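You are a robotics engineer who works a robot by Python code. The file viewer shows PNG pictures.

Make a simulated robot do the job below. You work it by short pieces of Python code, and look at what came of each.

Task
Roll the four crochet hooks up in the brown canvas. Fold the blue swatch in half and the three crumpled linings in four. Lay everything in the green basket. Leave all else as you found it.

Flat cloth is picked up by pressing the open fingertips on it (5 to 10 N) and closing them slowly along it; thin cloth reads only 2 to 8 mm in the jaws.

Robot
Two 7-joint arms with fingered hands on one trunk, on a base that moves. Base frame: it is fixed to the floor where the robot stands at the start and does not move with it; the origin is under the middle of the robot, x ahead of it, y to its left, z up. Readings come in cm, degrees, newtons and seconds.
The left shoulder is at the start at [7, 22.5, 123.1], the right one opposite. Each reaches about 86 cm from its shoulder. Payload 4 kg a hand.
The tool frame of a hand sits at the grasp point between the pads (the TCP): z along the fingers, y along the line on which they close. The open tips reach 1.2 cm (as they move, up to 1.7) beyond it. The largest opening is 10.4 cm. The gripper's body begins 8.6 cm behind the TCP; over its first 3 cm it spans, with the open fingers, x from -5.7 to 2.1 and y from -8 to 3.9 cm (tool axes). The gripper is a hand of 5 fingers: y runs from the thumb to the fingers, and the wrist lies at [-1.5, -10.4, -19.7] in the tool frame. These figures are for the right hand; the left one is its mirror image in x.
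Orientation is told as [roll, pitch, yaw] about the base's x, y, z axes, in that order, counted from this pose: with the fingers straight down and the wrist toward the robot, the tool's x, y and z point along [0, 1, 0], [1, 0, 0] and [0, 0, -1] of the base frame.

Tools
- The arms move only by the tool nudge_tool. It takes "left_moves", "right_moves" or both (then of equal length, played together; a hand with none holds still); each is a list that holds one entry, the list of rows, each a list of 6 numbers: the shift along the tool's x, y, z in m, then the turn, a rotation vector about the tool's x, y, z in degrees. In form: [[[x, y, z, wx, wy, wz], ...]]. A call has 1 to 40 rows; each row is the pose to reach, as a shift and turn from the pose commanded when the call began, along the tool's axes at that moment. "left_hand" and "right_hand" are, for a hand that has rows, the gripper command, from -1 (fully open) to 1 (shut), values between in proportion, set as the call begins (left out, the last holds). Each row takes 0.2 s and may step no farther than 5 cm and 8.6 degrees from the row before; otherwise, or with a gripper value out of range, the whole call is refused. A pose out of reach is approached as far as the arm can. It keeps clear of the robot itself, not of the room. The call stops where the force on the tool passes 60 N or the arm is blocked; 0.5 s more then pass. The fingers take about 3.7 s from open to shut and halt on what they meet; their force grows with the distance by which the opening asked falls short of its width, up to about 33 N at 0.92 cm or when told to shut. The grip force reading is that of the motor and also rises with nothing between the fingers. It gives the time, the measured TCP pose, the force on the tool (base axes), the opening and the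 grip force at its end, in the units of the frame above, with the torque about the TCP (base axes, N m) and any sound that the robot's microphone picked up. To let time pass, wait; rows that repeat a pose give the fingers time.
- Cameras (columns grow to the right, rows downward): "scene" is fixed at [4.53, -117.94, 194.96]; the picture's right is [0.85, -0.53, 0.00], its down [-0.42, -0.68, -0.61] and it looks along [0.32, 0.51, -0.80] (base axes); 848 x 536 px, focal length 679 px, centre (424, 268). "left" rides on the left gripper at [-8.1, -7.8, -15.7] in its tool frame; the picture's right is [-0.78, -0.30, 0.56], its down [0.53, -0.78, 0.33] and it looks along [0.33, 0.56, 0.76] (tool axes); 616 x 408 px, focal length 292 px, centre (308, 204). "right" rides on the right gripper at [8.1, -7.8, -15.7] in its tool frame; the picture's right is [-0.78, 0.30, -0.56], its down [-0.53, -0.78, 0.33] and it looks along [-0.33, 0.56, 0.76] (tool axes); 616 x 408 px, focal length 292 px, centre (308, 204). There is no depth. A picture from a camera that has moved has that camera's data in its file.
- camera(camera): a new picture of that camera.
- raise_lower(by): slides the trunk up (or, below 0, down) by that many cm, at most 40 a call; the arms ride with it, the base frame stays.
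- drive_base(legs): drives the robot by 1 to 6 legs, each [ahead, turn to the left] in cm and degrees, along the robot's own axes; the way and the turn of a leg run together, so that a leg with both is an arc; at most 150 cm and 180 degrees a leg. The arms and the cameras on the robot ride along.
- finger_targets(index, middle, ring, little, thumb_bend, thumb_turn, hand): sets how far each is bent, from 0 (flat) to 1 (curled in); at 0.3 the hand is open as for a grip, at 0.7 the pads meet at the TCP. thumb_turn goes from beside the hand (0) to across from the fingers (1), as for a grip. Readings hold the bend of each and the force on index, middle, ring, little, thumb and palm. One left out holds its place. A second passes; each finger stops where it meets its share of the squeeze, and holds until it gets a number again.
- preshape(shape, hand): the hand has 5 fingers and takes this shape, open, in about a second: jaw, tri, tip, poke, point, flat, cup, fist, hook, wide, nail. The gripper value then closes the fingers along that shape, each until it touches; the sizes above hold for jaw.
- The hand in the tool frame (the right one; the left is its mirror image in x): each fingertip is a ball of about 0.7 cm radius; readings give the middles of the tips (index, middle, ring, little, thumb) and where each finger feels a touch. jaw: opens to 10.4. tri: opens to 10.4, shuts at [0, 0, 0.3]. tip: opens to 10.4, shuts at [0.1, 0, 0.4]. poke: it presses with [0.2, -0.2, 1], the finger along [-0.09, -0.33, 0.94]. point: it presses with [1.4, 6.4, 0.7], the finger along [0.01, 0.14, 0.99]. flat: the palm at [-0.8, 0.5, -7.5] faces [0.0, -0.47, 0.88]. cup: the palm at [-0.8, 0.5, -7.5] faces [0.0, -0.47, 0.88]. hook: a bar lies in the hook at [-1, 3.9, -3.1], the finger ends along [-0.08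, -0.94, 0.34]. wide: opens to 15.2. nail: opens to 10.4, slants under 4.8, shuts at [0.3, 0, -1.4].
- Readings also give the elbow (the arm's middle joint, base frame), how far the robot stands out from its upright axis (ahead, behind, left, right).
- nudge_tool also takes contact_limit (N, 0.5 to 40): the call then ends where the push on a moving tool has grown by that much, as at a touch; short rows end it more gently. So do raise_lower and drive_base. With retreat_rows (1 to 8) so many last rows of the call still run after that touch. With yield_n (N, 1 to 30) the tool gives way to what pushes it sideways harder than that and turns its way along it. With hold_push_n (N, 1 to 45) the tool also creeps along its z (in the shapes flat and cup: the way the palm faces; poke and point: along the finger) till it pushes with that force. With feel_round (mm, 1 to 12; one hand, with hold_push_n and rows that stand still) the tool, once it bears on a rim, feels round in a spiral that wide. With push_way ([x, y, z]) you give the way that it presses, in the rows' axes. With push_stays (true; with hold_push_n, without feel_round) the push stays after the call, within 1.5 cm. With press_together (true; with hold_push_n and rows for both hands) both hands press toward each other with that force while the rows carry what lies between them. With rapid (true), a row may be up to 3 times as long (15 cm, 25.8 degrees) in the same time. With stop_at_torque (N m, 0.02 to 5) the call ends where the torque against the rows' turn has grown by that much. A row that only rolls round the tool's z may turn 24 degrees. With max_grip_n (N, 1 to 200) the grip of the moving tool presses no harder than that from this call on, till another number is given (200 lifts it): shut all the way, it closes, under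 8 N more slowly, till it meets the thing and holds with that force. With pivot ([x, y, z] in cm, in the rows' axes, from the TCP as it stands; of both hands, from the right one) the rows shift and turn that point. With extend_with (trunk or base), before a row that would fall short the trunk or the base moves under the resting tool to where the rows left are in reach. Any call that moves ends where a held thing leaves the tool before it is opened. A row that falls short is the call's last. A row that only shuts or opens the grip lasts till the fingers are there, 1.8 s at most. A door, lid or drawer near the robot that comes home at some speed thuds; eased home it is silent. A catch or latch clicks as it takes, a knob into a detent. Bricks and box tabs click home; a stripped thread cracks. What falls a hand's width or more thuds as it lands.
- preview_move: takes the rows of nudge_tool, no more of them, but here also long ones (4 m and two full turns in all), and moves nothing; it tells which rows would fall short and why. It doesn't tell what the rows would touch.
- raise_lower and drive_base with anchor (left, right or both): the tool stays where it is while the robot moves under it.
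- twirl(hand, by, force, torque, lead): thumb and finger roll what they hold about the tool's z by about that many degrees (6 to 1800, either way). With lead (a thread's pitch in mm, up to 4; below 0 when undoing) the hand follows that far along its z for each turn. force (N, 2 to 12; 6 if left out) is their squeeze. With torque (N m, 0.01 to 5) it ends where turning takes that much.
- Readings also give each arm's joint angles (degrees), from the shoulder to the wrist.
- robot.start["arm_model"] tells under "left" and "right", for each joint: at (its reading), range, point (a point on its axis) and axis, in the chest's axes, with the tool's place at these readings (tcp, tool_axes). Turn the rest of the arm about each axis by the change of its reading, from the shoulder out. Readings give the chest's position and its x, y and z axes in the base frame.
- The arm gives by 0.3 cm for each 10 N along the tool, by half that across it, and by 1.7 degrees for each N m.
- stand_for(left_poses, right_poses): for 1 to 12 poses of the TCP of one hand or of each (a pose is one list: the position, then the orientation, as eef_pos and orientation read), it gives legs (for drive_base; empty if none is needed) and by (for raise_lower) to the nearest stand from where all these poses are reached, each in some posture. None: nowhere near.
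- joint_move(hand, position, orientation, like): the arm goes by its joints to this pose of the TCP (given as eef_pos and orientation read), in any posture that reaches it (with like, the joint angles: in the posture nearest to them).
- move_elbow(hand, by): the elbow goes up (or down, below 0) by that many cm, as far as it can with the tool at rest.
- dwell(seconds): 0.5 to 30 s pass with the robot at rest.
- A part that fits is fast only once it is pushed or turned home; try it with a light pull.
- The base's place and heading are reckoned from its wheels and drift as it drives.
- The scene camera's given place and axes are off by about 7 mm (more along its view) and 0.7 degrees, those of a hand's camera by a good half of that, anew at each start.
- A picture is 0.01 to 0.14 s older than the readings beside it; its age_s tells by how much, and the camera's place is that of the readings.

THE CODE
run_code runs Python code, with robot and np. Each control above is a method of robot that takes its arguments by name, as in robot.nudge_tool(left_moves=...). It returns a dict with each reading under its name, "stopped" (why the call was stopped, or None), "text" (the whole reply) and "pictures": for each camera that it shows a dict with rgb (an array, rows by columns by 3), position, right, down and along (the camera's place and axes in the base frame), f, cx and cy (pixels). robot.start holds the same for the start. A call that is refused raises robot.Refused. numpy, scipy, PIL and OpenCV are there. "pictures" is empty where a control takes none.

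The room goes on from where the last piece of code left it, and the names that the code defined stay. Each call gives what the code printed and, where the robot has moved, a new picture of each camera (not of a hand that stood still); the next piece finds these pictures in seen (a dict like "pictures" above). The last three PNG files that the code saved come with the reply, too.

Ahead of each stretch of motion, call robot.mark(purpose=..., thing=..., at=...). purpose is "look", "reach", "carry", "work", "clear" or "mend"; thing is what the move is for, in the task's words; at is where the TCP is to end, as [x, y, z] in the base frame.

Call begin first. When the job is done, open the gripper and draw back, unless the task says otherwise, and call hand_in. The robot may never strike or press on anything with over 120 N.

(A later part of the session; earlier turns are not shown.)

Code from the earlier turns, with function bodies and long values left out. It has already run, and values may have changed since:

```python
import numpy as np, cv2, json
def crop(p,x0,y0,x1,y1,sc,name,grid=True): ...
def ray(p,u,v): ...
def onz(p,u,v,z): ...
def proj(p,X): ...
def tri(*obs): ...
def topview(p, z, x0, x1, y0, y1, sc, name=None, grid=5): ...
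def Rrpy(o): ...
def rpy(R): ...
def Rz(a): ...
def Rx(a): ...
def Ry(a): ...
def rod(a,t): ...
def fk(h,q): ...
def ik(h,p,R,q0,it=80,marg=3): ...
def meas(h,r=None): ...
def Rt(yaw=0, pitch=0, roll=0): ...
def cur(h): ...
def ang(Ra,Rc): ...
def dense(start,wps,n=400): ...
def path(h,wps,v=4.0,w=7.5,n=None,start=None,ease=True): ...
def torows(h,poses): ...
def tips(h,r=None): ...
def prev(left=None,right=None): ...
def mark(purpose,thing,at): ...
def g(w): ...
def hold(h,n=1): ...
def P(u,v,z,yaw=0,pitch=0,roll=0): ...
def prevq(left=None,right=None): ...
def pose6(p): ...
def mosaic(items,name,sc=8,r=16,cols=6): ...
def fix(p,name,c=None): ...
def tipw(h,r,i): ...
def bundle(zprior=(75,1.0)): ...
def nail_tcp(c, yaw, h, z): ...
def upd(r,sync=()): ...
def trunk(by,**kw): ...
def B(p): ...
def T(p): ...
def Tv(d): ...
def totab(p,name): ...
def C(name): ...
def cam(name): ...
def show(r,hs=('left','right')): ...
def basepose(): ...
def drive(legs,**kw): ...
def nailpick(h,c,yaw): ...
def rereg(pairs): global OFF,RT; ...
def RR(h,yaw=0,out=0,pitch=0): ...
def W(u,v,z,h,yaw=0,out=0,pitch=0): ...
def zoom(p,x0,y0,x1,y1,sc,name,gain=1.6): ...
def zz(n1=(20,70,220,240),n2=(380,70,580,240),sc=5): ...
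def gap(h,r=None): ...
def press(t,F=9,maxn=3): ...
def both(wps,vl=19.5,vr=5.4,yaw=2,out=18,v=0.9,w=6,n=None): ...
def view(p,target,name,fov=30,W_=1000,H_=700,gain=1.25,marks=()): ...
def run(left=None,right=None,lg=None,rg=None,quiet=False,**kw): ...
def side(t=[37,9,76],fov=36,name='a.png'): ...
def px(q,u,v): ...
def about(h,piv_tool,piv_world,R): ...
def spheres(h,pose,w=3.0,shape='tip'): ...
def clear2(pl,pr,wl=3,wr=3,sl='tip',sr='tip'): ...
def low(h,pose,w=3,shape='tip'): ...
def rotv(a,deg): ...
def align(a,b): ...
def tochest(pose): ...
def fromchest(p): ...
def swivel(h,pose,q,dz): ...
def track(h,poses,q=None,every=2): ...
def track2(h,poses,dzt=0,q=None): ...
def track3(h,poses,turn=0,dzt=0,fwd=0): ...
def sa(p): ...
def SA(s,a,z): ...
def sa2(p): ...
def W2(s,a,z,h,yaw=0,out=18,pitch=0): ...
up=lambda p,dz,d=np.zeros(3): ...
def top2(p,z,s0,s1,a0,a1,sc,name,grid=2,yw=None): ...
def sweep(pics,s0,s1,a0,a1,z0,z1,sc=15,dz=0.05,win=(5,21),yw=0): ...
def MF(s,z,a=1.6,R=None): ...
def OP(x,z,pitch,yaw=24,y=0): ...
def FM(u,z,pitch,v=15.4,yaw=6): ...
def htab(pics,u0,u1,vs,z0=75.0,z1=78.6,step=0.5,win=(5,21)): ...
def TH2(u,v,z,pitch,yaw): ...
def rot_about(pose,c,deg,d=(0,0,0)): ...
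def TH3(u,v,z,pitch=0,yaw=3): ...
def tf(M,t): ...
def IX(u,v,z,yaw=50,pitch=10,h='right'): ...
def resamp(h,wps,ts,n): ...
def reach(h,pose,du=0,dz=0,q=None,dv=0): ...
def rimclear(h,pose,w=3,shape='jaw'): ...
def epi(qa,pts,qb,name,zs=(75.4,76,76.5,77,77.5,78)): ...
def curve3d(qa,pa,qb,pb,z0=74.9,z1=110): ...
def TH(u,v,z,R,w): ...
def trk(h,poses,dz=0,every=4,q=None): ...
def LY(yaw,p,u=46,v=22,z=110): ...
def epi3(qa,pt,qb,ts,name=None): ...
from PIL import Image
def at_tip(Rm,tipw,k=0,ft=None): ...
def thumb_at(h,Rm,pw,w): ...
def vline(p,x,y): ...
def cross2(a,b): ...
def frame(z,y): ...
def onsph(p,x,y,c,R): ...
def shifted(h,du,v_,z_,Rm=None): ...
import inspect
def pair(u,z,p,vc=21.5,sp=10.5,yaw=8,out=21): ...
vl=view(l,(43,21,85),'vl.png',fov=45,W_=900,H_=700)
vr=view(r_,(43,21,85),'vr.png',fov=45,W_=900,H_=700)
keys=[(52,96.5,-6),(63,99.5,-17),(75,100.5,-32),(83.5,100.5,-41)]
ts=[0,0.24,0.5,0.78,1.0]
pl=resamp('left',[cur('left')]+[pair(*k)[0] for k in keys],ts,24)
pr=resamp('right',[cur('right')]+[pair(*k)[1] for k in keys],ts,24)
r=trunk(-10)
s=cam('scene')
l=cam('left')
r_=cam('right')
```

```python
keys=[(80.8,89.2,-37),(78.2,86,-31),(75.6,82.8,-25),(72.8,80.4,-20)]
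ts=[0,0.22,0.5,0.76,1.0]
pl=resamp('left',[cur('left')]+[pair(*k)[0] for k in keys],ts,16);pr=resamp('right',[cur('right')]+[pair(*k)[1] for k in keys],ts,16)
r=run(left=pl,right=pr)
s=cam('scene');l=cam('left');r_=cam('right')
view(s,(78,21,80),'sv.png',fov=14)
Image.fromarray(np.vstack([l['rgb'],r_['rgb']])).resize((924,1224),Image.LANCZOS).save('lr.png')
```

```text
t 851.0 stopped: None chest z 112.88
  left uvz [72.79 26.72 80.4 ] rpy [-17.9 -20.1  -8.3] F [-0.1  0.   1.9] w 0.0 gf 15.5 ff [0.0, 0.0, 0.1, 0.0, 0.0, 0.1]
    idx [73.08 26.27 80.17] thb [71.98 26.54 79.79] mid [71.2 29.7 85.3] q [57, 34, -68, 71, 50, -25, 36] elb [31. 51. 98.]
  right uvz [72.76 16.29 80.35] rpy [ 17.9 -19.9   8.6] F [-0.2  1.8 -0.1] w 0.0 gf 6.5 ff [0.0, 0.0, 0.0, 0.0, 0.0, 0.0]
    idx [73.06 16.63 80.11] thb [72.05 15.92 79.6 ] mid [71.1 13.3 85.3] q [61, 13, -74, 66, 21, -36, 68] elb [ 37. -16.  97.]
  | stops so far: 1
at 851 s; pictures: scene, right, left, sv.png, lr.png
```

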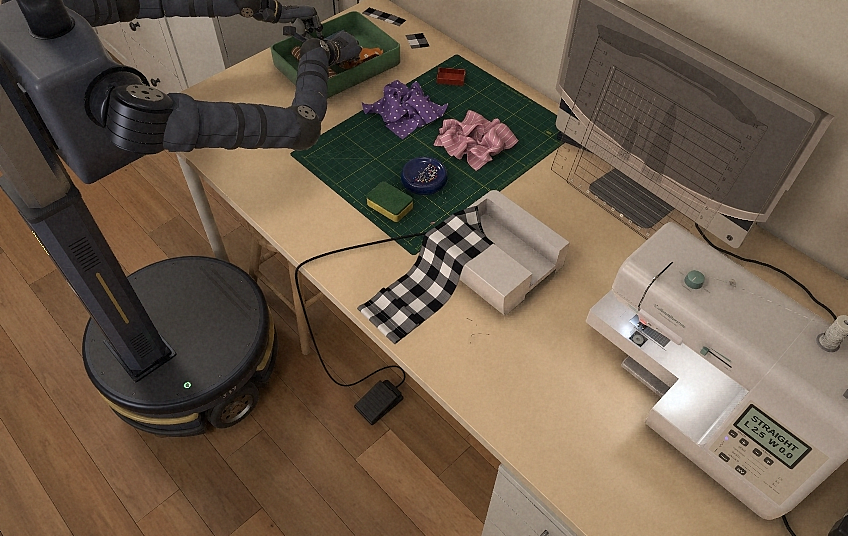

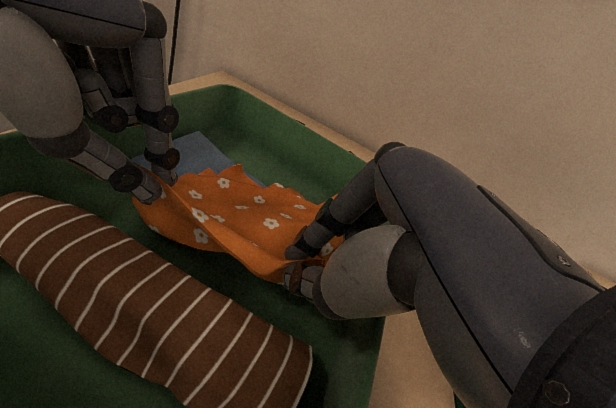

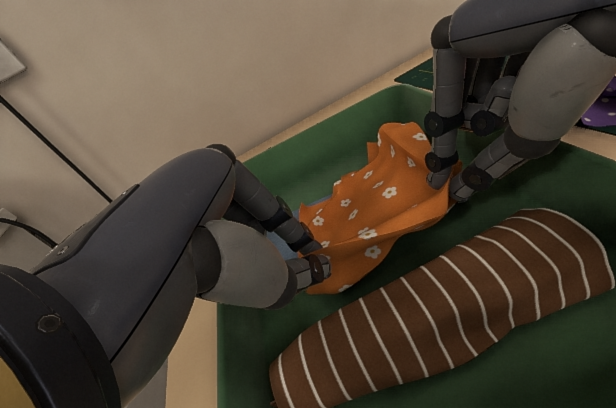

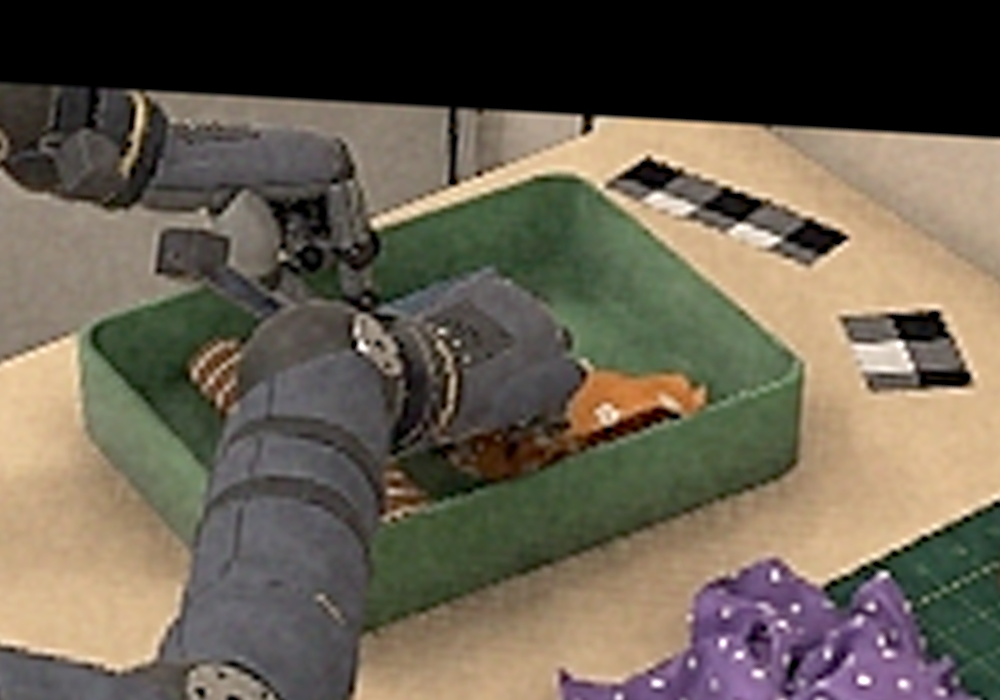

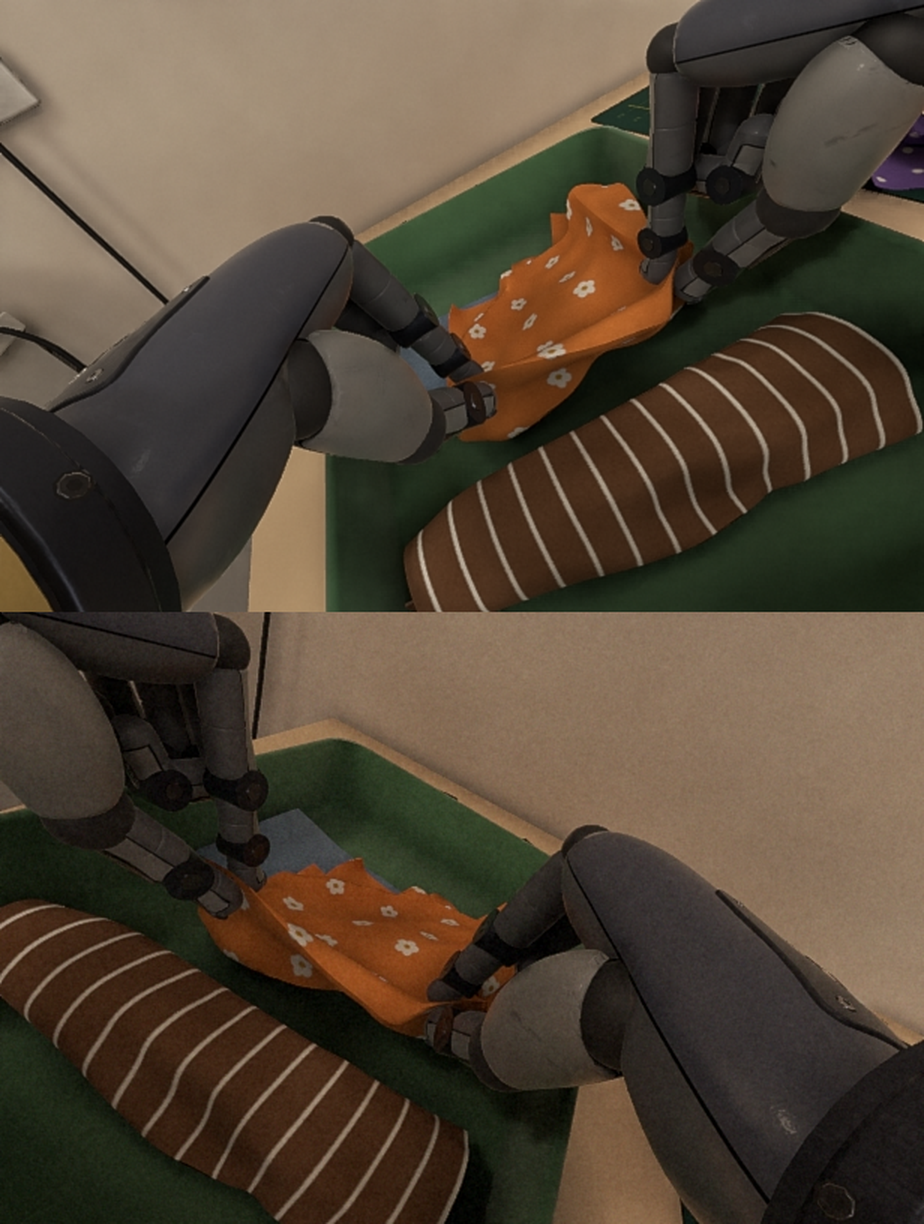

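```python
vl=view(l,(78,21,78),'vl.png',fov=55,W_=1000,H_=700);vr=view(r_,(78,21,78),'vr.png',fov=55,W_=1000,H_=700)
print(l['position'],r_['position'])
```

```text
[59.36019672 25.7968936  93.76549615] [60.19182023 16.70562472 93.56812989]
at 851 s; pictures: vl.png, vr.png
```

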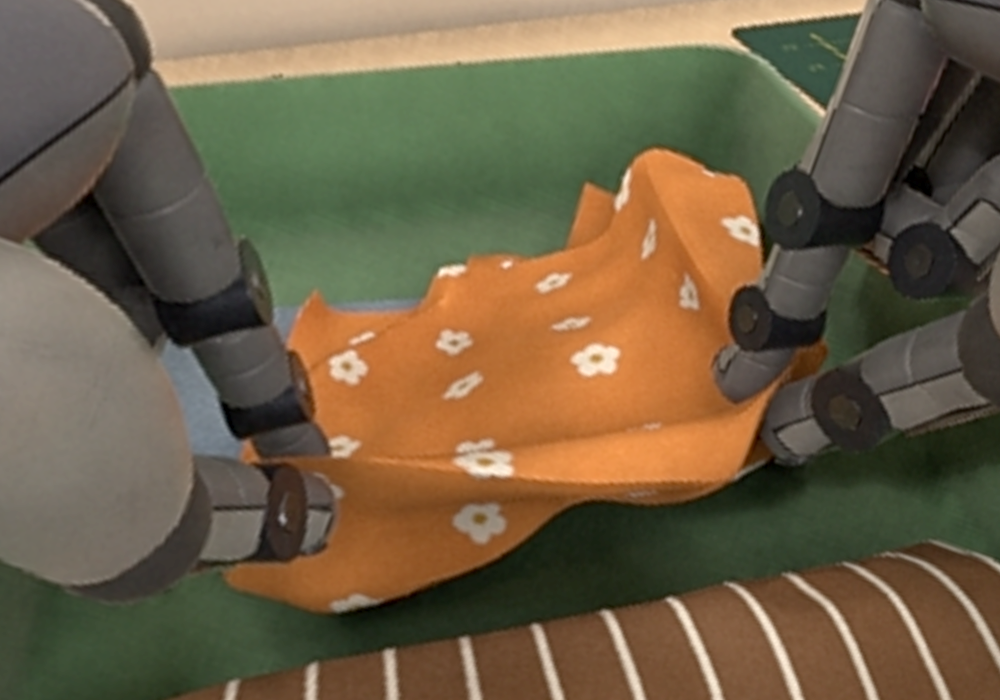

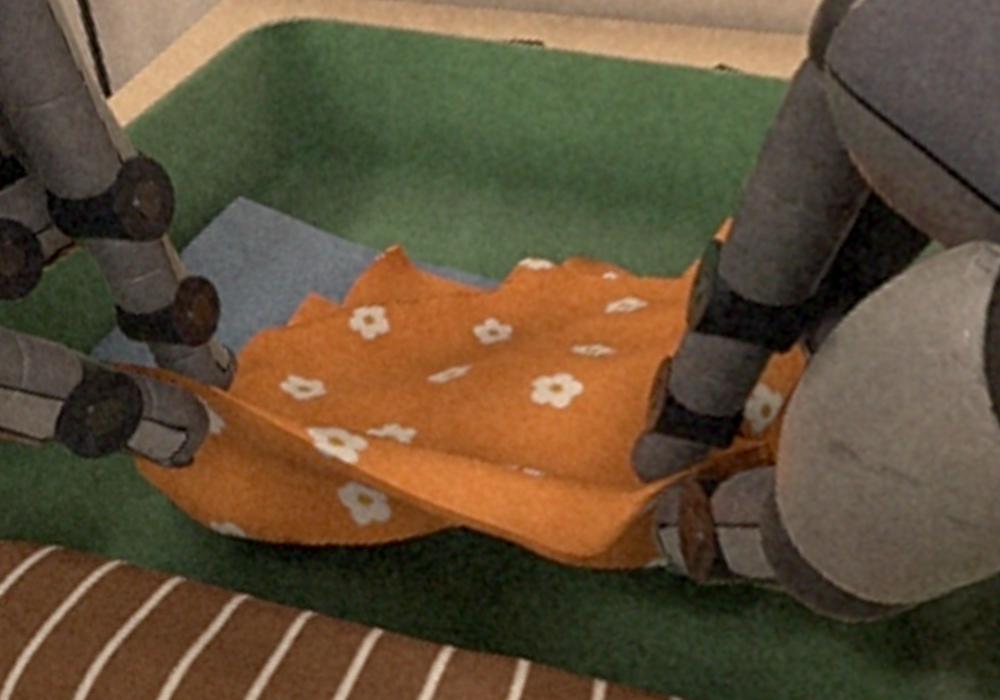

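```python
for n,a,b in [('farL tip',(316,291),(395,246)),('fl1',(347,367),(369,321)),('fl2',(454,342),(492,330)),('fl3',(552,283),(626,305)),('fl4',(596,358),(556,389)),('fl5',(452,270),(534,264)),('under fl',(480,521),(364,502)),('under low',(352,603),(230,529)),('top fl',(484,459),(337,443)),('farR',(586,184),(727,219)),('fl6',(343,446),(302,388)),('fl7',(463,386),(449,373))]:
    print(n,tri((vl,*a),(vr,*b)))
```

```text
farL tip (array([82.6 , 25.32, 77.42]), [0.02, 0.02])
fl1 (array([79.06, 24.89, 77.38]), [0.0, 0.0])
fl2 (array([80.25, 21.77, 76.69]), [0.02, 0.02])
fl3 (array([82.13, 18.3 , 76.81]), [0.0, 0.0])
fl4 (array([75.82, 19.19, 79.07]), [0.04, 0.04])
fl5 (array([83.1 , 21.19, 77.12]), [0.02, 0.02])
under fl (array([72.83, 22.78, 77.63]), [0.02, 0.02])
under low (array([72.11, 25.76, 76.7 ]), [0.01, 0.01])
top fl (array([72.12, 22.82, 80.21]), [0.06, 0.06])
farR (array([86.46, 15.8 , 77.44]), [0.05, 0.05])
fl6 (array([75.71, 25.38, 77.81]), [0.0, 0.0])
fl7 (array([77.32, 22.15, 77.59]), [0.0, 0.0])
at 851 s; pictures: none, as the robot has not moved
```

```python
L,Rr=pair(70.6,80.6,-10)
print(rimclear('left',L,2.6,'tip'),rimclear('right',Rr,2.6,'tip'))
r=run(left=path('left',[L],n=5),right=path('right',[Rr],n=5))
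l=cam('left');r_=cam('right')
vl=view(l,(77,21,78),'vl.png',fov=55,W_=1000,H_=700);vr=view(r_,(77,21,78),'vr.png',fov=55,W_=1000,H_=700)
```

```text
0.8 0.7
t 852.4 stopped: None chest z 112.88
  left uvz [70.56 26.64 80.56] rpy [-19.2  -9.9  -8.3] F [0.9 0.1 0.6] w 0.0 gf 15.9 ff [0.0, 0.1, 0.1, 0.1, 0.1, 0.1]
    idx [70.8  26.19 80.28] thb [69.65 26.47 80.1 ] mid [69.9 29.6 85.7] q [61, 35, -70, 73, 61, -36, 33] elb [ 31.  51. 100.]
  right uvz [70.62 16.3  80.6 ] rpy [ 19.5 -10.1   8. ] F [ 1.1 -0.5 -1.2] w 0.0 gf 7.5 ff [0.0, 0.0, 0.1, 0.0, 0.1, 0.1]
    idx [70.87 16.64 80.31] thb [69.79 15.94 79.98] mid [69.8 13.3 85.7] q [64, 14, -75, 67, 36, -43, 62] elb [ 38. -17.  99.]
  | stops so far: 1
at 853 s; pictures: scene, right, left, vl.png, vr.png
```

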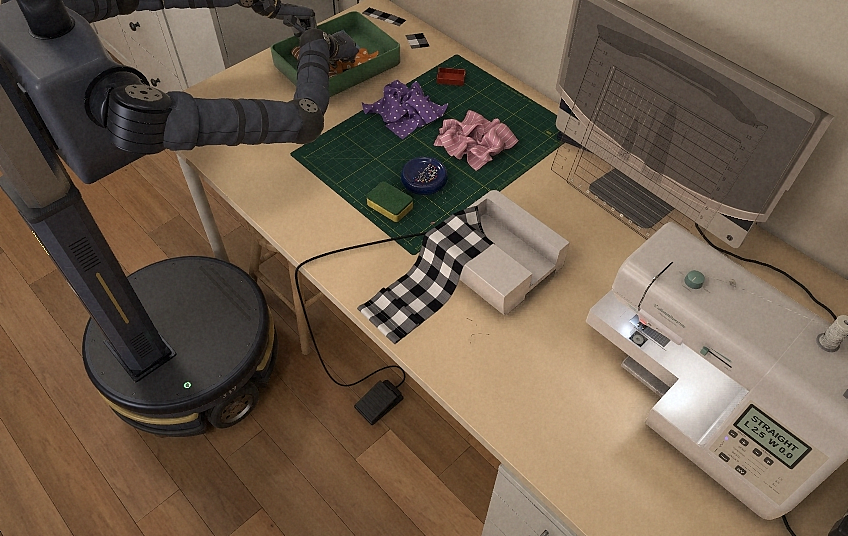

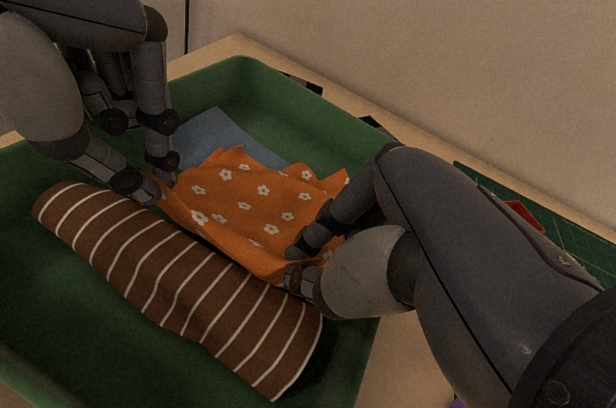

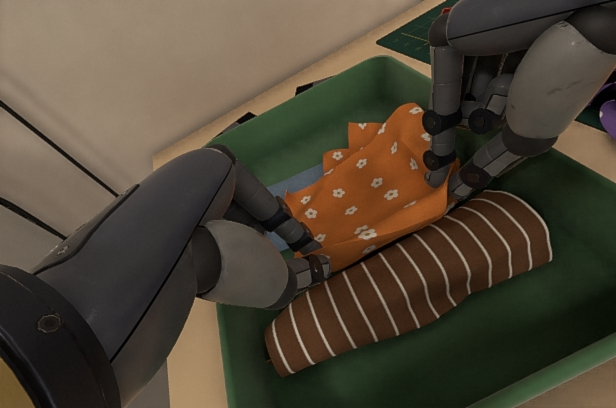

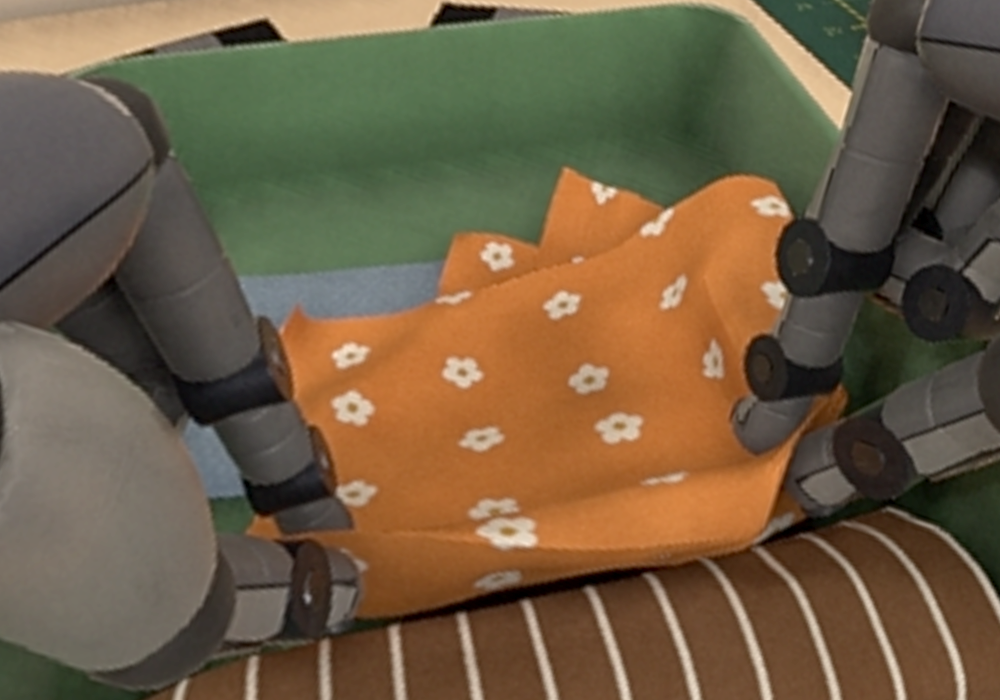

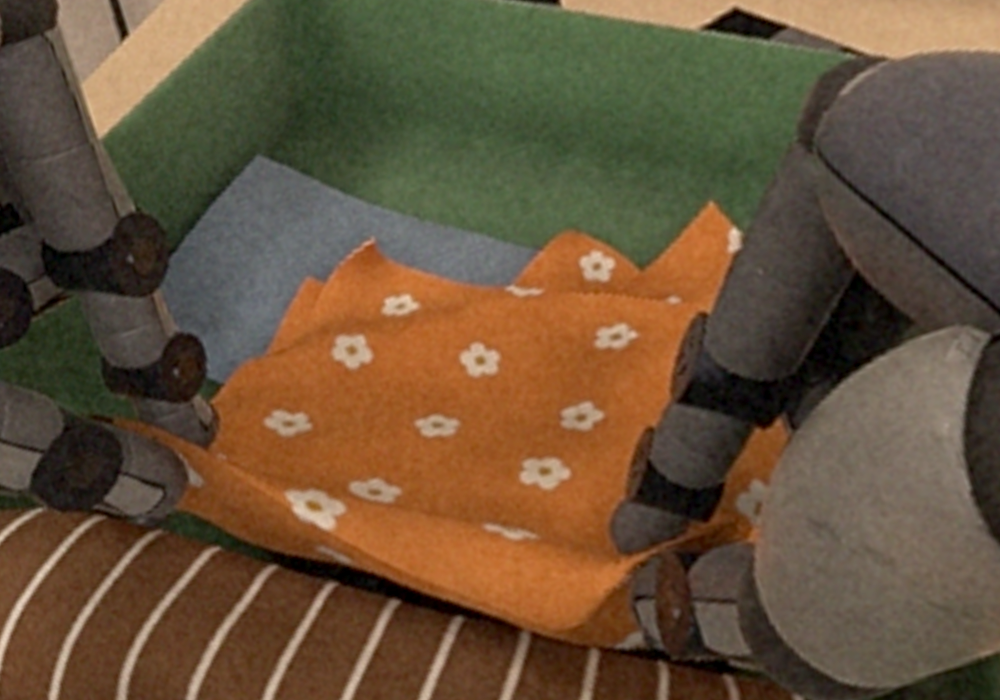

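```python
print(tri((vl,565,168),(vr,712,202)),tri((vl,456,234),(vr,570,232)),tri((vl,297,307),(vr,373,239)))
mark('mend','orange lining: inner layer slipped, take it back to refold',(39.5,21,77))
keys=[(73.5,84,-15),(76.5,88.5,-22),(76.5,92.5,-25)]
ts=[0,0.33,0.7,1.0]
pl=resamp('left',[cur('left')]+[pair(*k)[0] for k in keys],ts,10);pr=resamp('right',[cur('right')]+[pair(*k)[1] for k in keys],ts,10)
r=run(left=pl,right=pr,quiet=True)
r=trunk(10)
keys=[(66,102,-17),(56,99,-8),(52,95,-5)]
ts=[0,0.4,0.8,1.0]
pl=resamp('left',[cur('left')]+[pair(*k,vc=21)[0] for k in keys],ts,16);pr=resamp('right',[cur('right')]+[pair(*k,vc=21)[1] for k in keys],ts,16)
r=run(left=pl,right=pr)
l=cam('left');r_=cam('right')
vl=view(l,(51,21,86),'vl.png',fov=50,W_=900,H_=700);vr=view(r_,(51,21,86),'vr.png',fov=50,W_=900,H_=700)
```

```text
(array([85.65, 16.34, 77.17]), [0.01, 0.01]) (array([84.17, 20.54, 76.31]), [0.01, 0.01]) (array([81.11, 26.01, 77.23]), [0.09, 0.09])
t 861.0 stopped: None chest z 122.92
  left uvz [51.93 26.12 94.9 ] rpy [-20.1  -5.1  -8.1] F [-0.8  1.6  0.6] w 0.0 gf 16.2 ff [0.1, 0.0, 0.1, 0.1, 0.0, 0.1]
    idx [52.15 25.67 94.61] thb [50.99 25.96 94.52] mid [ 51.7  29.1 100.1] q [52, 57, -65, 119, 45, -51, 61] elb [ 22.  60. 111.]
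  right uvz [51.93 15.81 94.88] rpy [20.3 -5.   7.9] F [ 0.8  1.2 -2.2] w 0.0 gf 7.5 ff [0.0, 0.1, 0.0, 0.0, 0.1, 0.0]
    idx [52.16 16.15 94.57] thb [51.05 15.45 94.34] mid [ 51.6  12.8 100.1] q [59, 27, -75, 113, 28, -71, 83] elb [ 35. -24. 108.]
  | stops so far: 1
at 861 s; pictures: scene, right, left, vl.png, vr.png
```

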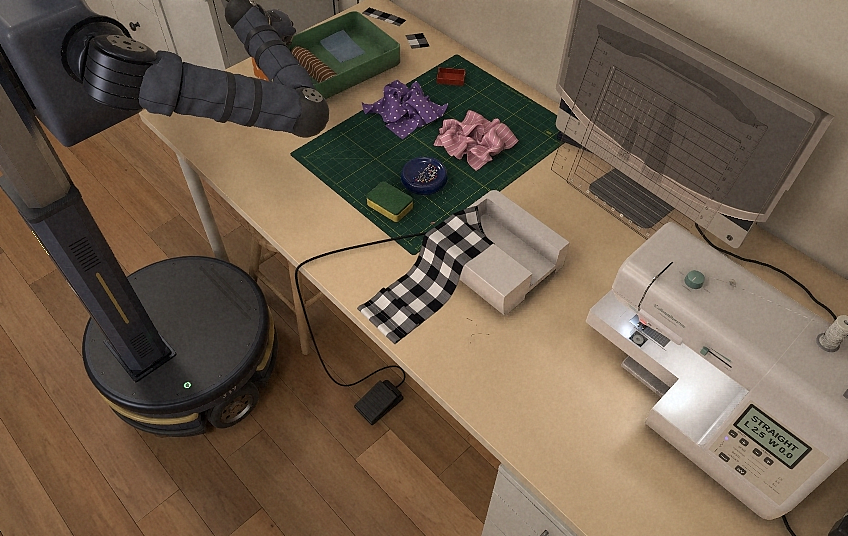

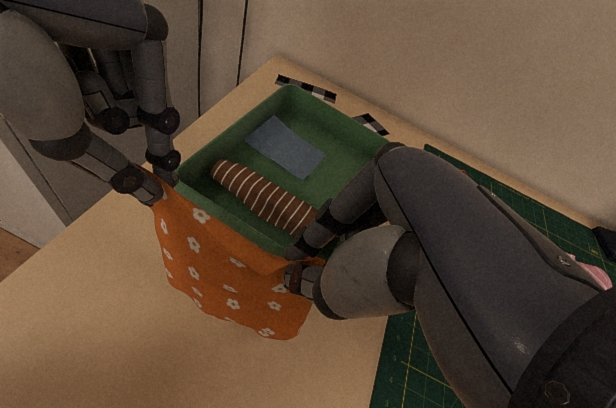

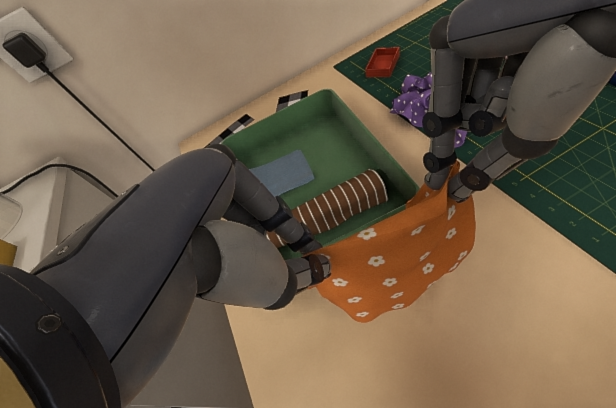

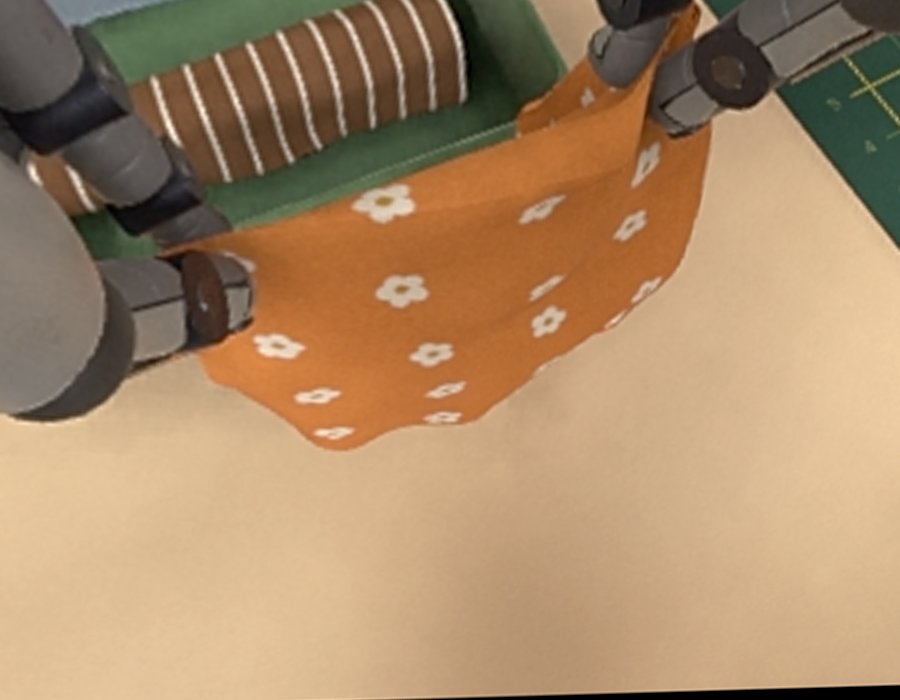

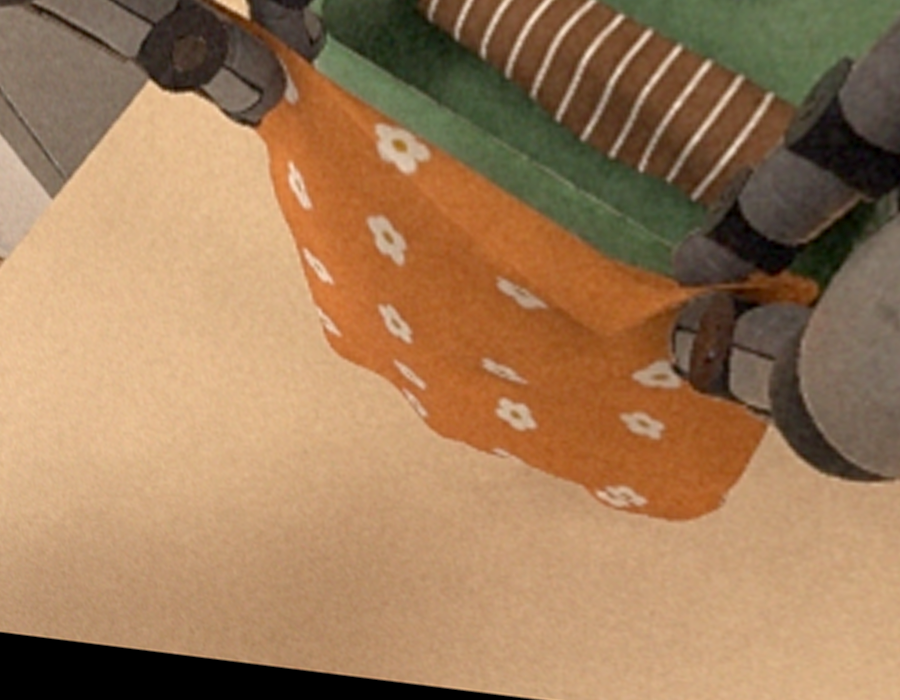

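```python
keys=[(50.8,90,-5),(47,85,-5),(42.5,80.3,-4),(38.3,77.3,-2)]
ts=[0,0.24,0.5,0.77,1.0]
pl=resamp('left',[cur('left')]+[pair(*k,vc=21)[0] for k in keys],ts,18);pr=resamp('right',[cur('right')]+[pair(*k,vc=21)[1] for k in keys],ts,18)
trk('left',pl,every=9);trk('right',pr,every=9)
print(low('left',pl[-1],3),low('right',pr[-1],3))
r=run(left=pl,right=pr)
L=cur('left');Rr=cur('right')
L2=W(42,29,86,'left',20,18,0);R2=W(42,10,86,'right',20,18,0)
r=run(left=hold('left',4)+path('left',[up(L,3),L2],v=2.2,n=9),right=hold('right',4)+path('right',[up(Rr,3),R2],v=2.2,n=9),lg=g(3.2),rg=g(3.2))
l=cam('left');r_=cam('right')
topview(l,76,32,60,6,34,30,'tl.png');topview(r_,76,32,60,6,34,30,'tr.png')
```

```text
0 [ 51  57 -66 119  45 -51  61] err 0.0 elb(chest) [ 23.  49. -12.] wr [ 41.  24. -12.]
9 [ 34  58 -68 119  23 -41  70] err 0.0 elb(chest) [ 18.  49. -15.] wr [ 35.  24. -22.]
17 [ 19  59 -68 120   7 -37  79] err 0.0 elb(chest) [ 14.  50. -17.] wr [ 28.  25. -28.]
0 [ 58  27 -76 112  27 -70  83] err 0.0 elb(chest) [ 33. -36. -16.] wr [ 40.  -6. -12.]
9 [ 45  28 -83 112   9 -65  90] err 0.0 elb(chest) [ 28. -36. -21.] wr [ 34.  -6. -22.]
17 [ 34  28 -88 113  -3 -64  96] err 0.0 elb(chest) [ 24. -36. -25.] wr [ 28.  -6. -28.]
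76.0 76.0
t 866.5 stopped: None chest z 122.88
  left uvz [38.35 26.29 77.24] rpy [-20.4  -2.3  -8. ] F [-0.8  0.3 -0.1] w 0.0 gf 16.1 ff [0.0, 0.0, 0.0, 0.0, 0.0, 0.1]
    idx [38.55 25.84 76.94] thb [37.33 26.11 77.  ] mid [38.4 29.3 82.4] q [19, 59, -68, 120, 6, -38, 80] elb [ 13.  61. 106.]
  right uvz [38.3  15.81 77.24] rpy [20.6 -2.1  7.9] F [ 1.   1.8 -1.7] w 0.0 gf 7.0 ff [0.0, 0.0, 0.0, 0.0, 0.0, 0.0]
    idx [38.5  16.15 76.92] thb [37.39 15.45 76.74] mid [38.2 12.8 82.4] q [34, 28, -88, 113, -4, -65, 96] elb [ 26. -25.  98.]
  | stops so far: 1
t 870.4 stopped: None chest z 122.85
  left uvz [42.03 29.07 85.96] rpy [-17.9  -0.2 -20. ] F [-0.2  1.   0.6] w 3.41 gf 0.0 ff [0.1, 0.1, 0.0, 0.0, 0.1, 0.0]
    idx [44.22 27.95 85.61] thb [39.63 29.83 85.66] mid [42.4 31.4 90.2] q [42, 67, -73, 123, 45, -38, 50] elb [ 16.  63. 112.]
  right uvz [41.99 10.03 85.92] rpy [17.8  0.  20. ] F [-0.3  0.5 -1.1] w 3.34 gf 0.0 ff [0.0, 0.0, 0.0, 0.0, 0.1, 0.1]
    idx [44.25 10.92 85.55] thb [39.63  9.3  85.61] mid [42.5  7.7 90.2] q [50, 41, -84, 123, 24, -60, 77] elb [ 29. -31. 106.]
  | stops so far: 1
at 870 s; pictures: scene, right, left, tl.png, tr.png
```

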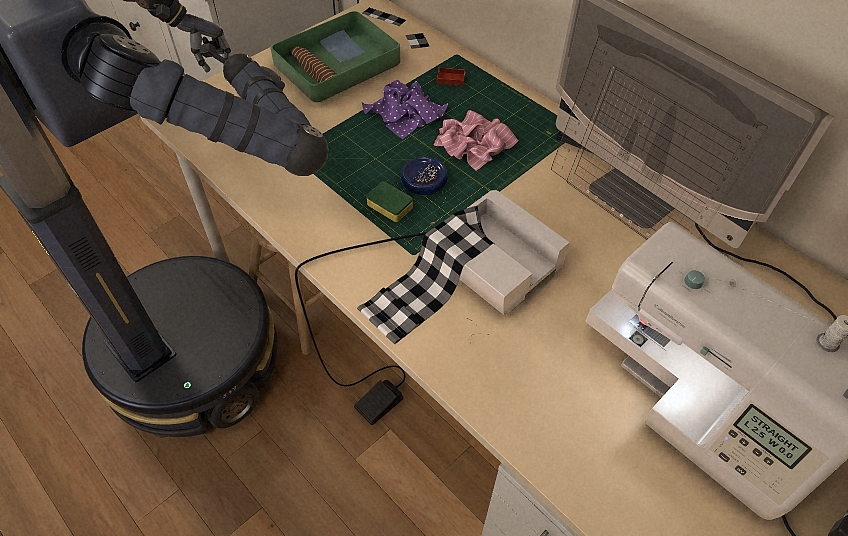

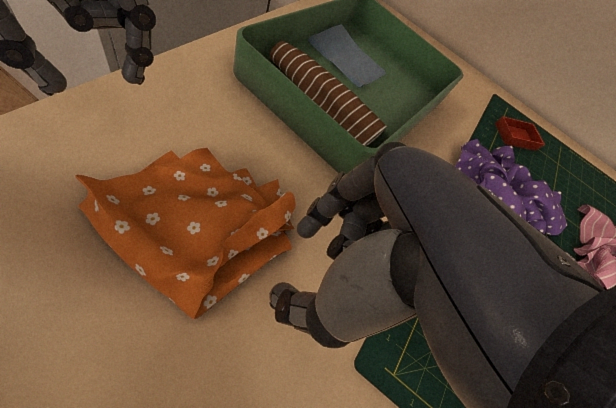

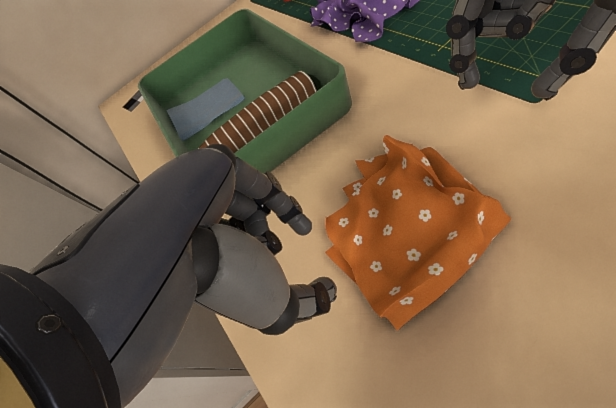

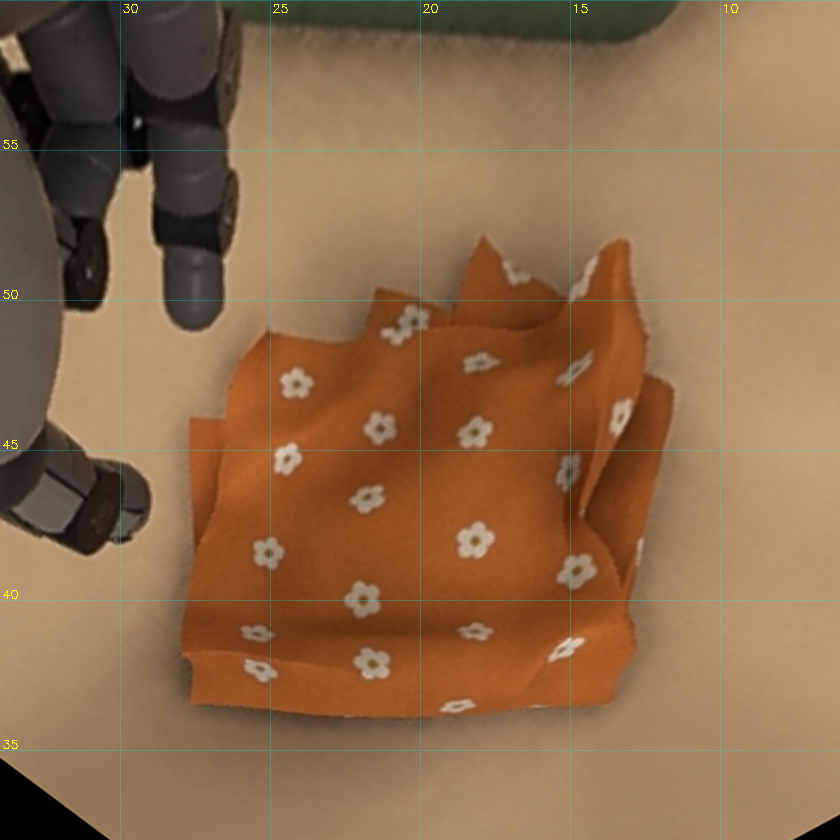

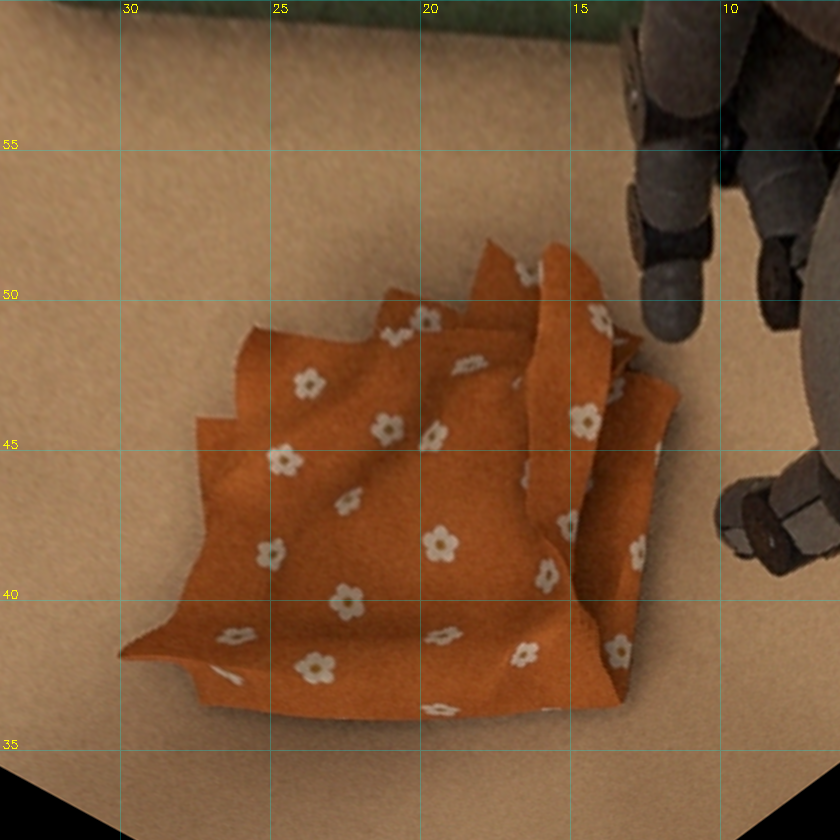

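```python
def tv2(pa,pb,xy_a,xy_b,u1,v1,sc,z):
    A=np.array([u1-xy_a[1]/sc,v1-xy_a[0]/sc,z]);Bq=np.array([u1-xy_b[1]/sc,v1-xy_b[0]/sc,z])
    return tri((pa,*proj(pa,A)),(pb,*proj(pb,Bq)))
for n,a,b in [('c1',(268,332),(255,326)),('c2',(190,419),(197,418)),('c3',(484,235),(489,239)),('c4',(377,288),(391,289)),('f1',(296,383),(309,384)),('f2',(287,458),(284,459)),('f3',(268,552),(271,554)),('f4',(380,428),(388,429)),('E3',(183,655),(118,657)),('E1r',(620,240),(553,243)),('E2',(674,385),(680,396)),('f5',(362,599),(346,601)),('f6',(474,540),(440,544))]:
    print(n,tv2(l,r_,a,b,60,34,30,76))
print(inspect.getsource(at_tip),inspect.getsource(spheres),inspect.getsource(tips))
```

```text
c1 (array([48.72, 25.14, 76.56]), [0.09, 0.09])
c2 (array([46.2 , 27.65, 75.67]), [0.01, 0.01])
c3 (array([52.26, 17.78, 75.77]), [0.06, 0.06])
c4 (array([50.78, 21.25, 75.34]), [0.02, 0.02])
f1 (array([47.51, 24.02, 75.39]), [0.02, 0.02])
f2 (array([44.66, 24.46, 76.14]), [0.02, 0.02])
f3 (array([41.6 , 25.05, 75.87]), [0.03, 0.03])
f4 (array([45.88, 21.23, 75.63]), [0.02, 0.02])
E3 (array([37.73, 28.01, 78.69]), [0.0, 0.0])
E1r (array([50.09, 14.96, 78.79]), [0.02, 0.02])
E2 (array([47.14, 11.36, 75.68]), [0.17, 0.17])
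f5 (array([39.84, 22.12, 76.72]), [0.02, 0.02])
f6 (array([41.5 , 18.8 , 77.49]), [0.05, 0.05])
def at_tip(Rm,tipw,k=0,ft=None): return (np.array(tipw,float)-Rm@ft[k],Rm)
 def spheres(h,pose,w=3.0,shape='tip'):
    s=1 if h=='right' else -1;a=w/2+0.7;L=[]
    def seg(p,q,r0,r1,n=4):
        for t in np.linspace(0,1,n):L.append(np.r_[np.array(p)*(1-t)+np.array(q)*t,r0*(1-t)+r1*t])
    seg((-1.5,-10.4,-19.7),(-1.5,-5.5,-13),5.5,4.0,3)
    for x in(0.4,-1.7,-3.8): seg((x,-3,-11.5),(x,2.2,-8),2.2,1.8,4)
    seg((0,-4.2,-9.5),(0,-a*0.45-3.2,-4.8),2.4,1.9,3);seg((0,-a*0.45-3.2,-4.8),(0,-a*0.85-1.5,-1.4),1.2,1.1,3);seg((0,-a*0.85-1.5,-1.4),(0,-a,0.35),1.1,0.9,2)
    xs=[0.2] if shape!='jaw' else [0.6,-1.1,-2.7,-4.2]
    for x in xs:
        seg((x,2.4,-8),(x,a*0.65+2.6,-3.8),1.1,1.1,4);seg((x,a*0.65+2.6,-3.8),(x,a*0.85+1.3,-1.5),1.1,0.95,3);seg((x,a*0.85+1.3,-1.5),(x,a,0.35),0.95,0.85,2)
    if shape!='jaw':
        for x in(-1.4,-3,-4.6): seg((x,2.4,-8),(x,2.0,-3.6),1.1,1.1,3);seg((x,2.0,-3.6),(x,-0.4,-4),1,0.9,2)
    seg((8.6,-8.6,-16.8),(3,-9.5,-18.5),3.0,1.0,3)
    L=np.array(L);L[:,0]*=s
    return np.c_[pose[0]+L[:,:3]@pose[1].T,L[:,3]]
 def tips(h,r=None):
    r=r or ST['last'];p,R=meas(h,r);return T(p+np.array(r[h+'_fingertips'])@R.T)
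at 870 s; pictures: none, as the robot has not moved
```

```python
PR=W(46.7,23.8,76.5,'right',45,10,0)
HL=W(43,37,87,'left',100,5,0)
pr=path('right',[up(PR,6,np.array([-1,-2.5,0])),up(PR,1.2)],v=2.2,n=15);pl=path('left',[HL],n=15)
print([clear2(a,b,3,2.2)[0] for a,b in zip(pl,pr)],clear2(HL,PR))
trk('left',pl,every=7);trk('right',pr,every=7)
mark('mend','orange lining: take its upper outer corner',PR[0])
r=run(left=pl,right=pr,rg=g(2.1),lg=g(2.1))
r_=cam('right');l=cam('left')
im=topview(r_,75.6,38,56,14,32,45,'tr.png',grid=2);topview(l,75.6,38,56,14,32,45,'tl.png',grid=2)
```

```text
[13.3, 13.5, 13.2, 12.0, 10.7, 9.7, 8.7, 8.0, 7.3, 6.7, 6.7, 7.1, 7.5, 7.7, 7.8] (8.3, [47.0, 34.0, 90.0])
0 [ 43  68 -74 123  48 -37  46] err 0.0 elb(chest) [ 17.  52. -10.] wr [ 35.  28. -19.]
7 [ 54  67 -79 108 104 -44 -38] err 0.0 elb(chest) [19. 52. -8.] wr [ 42.  34. -18.]
14 [ 59  61 -77  96 112 -70 -76] err 0.0 elb(chest) [22. 50. -9.] wr [ 48.  35. -16.]
0 [ 50  40 -84 123  24 -59  77] err 0.0 elb(chest) [ 27. -42. -17.] wr [ 34. -12. -19.]
7 [ 58  24 -90 105  35 -53  58] err 0.0 elb(chest) [ 33. -34. -16.] wr [ 39.  -4. -20.]
14 [ 57  13 -94  86  38 -43  48] err 0.0 elb(chest) [ 34. -28. -18.] wr [ 42.   1. -26.]
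t 873.7 stopped: None chest z 122.94
  left uvz [43.08 37.   87.03] rpy [  -4.9    0.  -100. ] F [0.7 0.7 0.7] w 2.05 gf 0.1 ff [0.0, 0.1, 0.1, 0.0, 0.0, 0.0]
    idx [42.77 35.37 86.69] thb [43.34 38.72 86.76] mid [44.4 37.2 91.6] q [59, 61, -77, 95, 112, -70, -77] elb [ 22.  62. 114.]
  right uvz [46.7  23.82 77.58] rpy [10.   0.  45.1] F [ 0.8 -0.1  0.6] w 2.11 gf 0.1 ff [0.0, 0.1, 0.0, 0.0, 0.1, 0.1]
    idx [47.91 25.01 77.09] thb [45.43 22.62 77.24] mid [47.5 22.4 82. ] q [57, 13, -95, 86, 38, -42, 49] elb [ 36. -16. 105.]
  | stops so far: 1
at 874 s; pictures: scene, right, left, tr.png, tl.png
```

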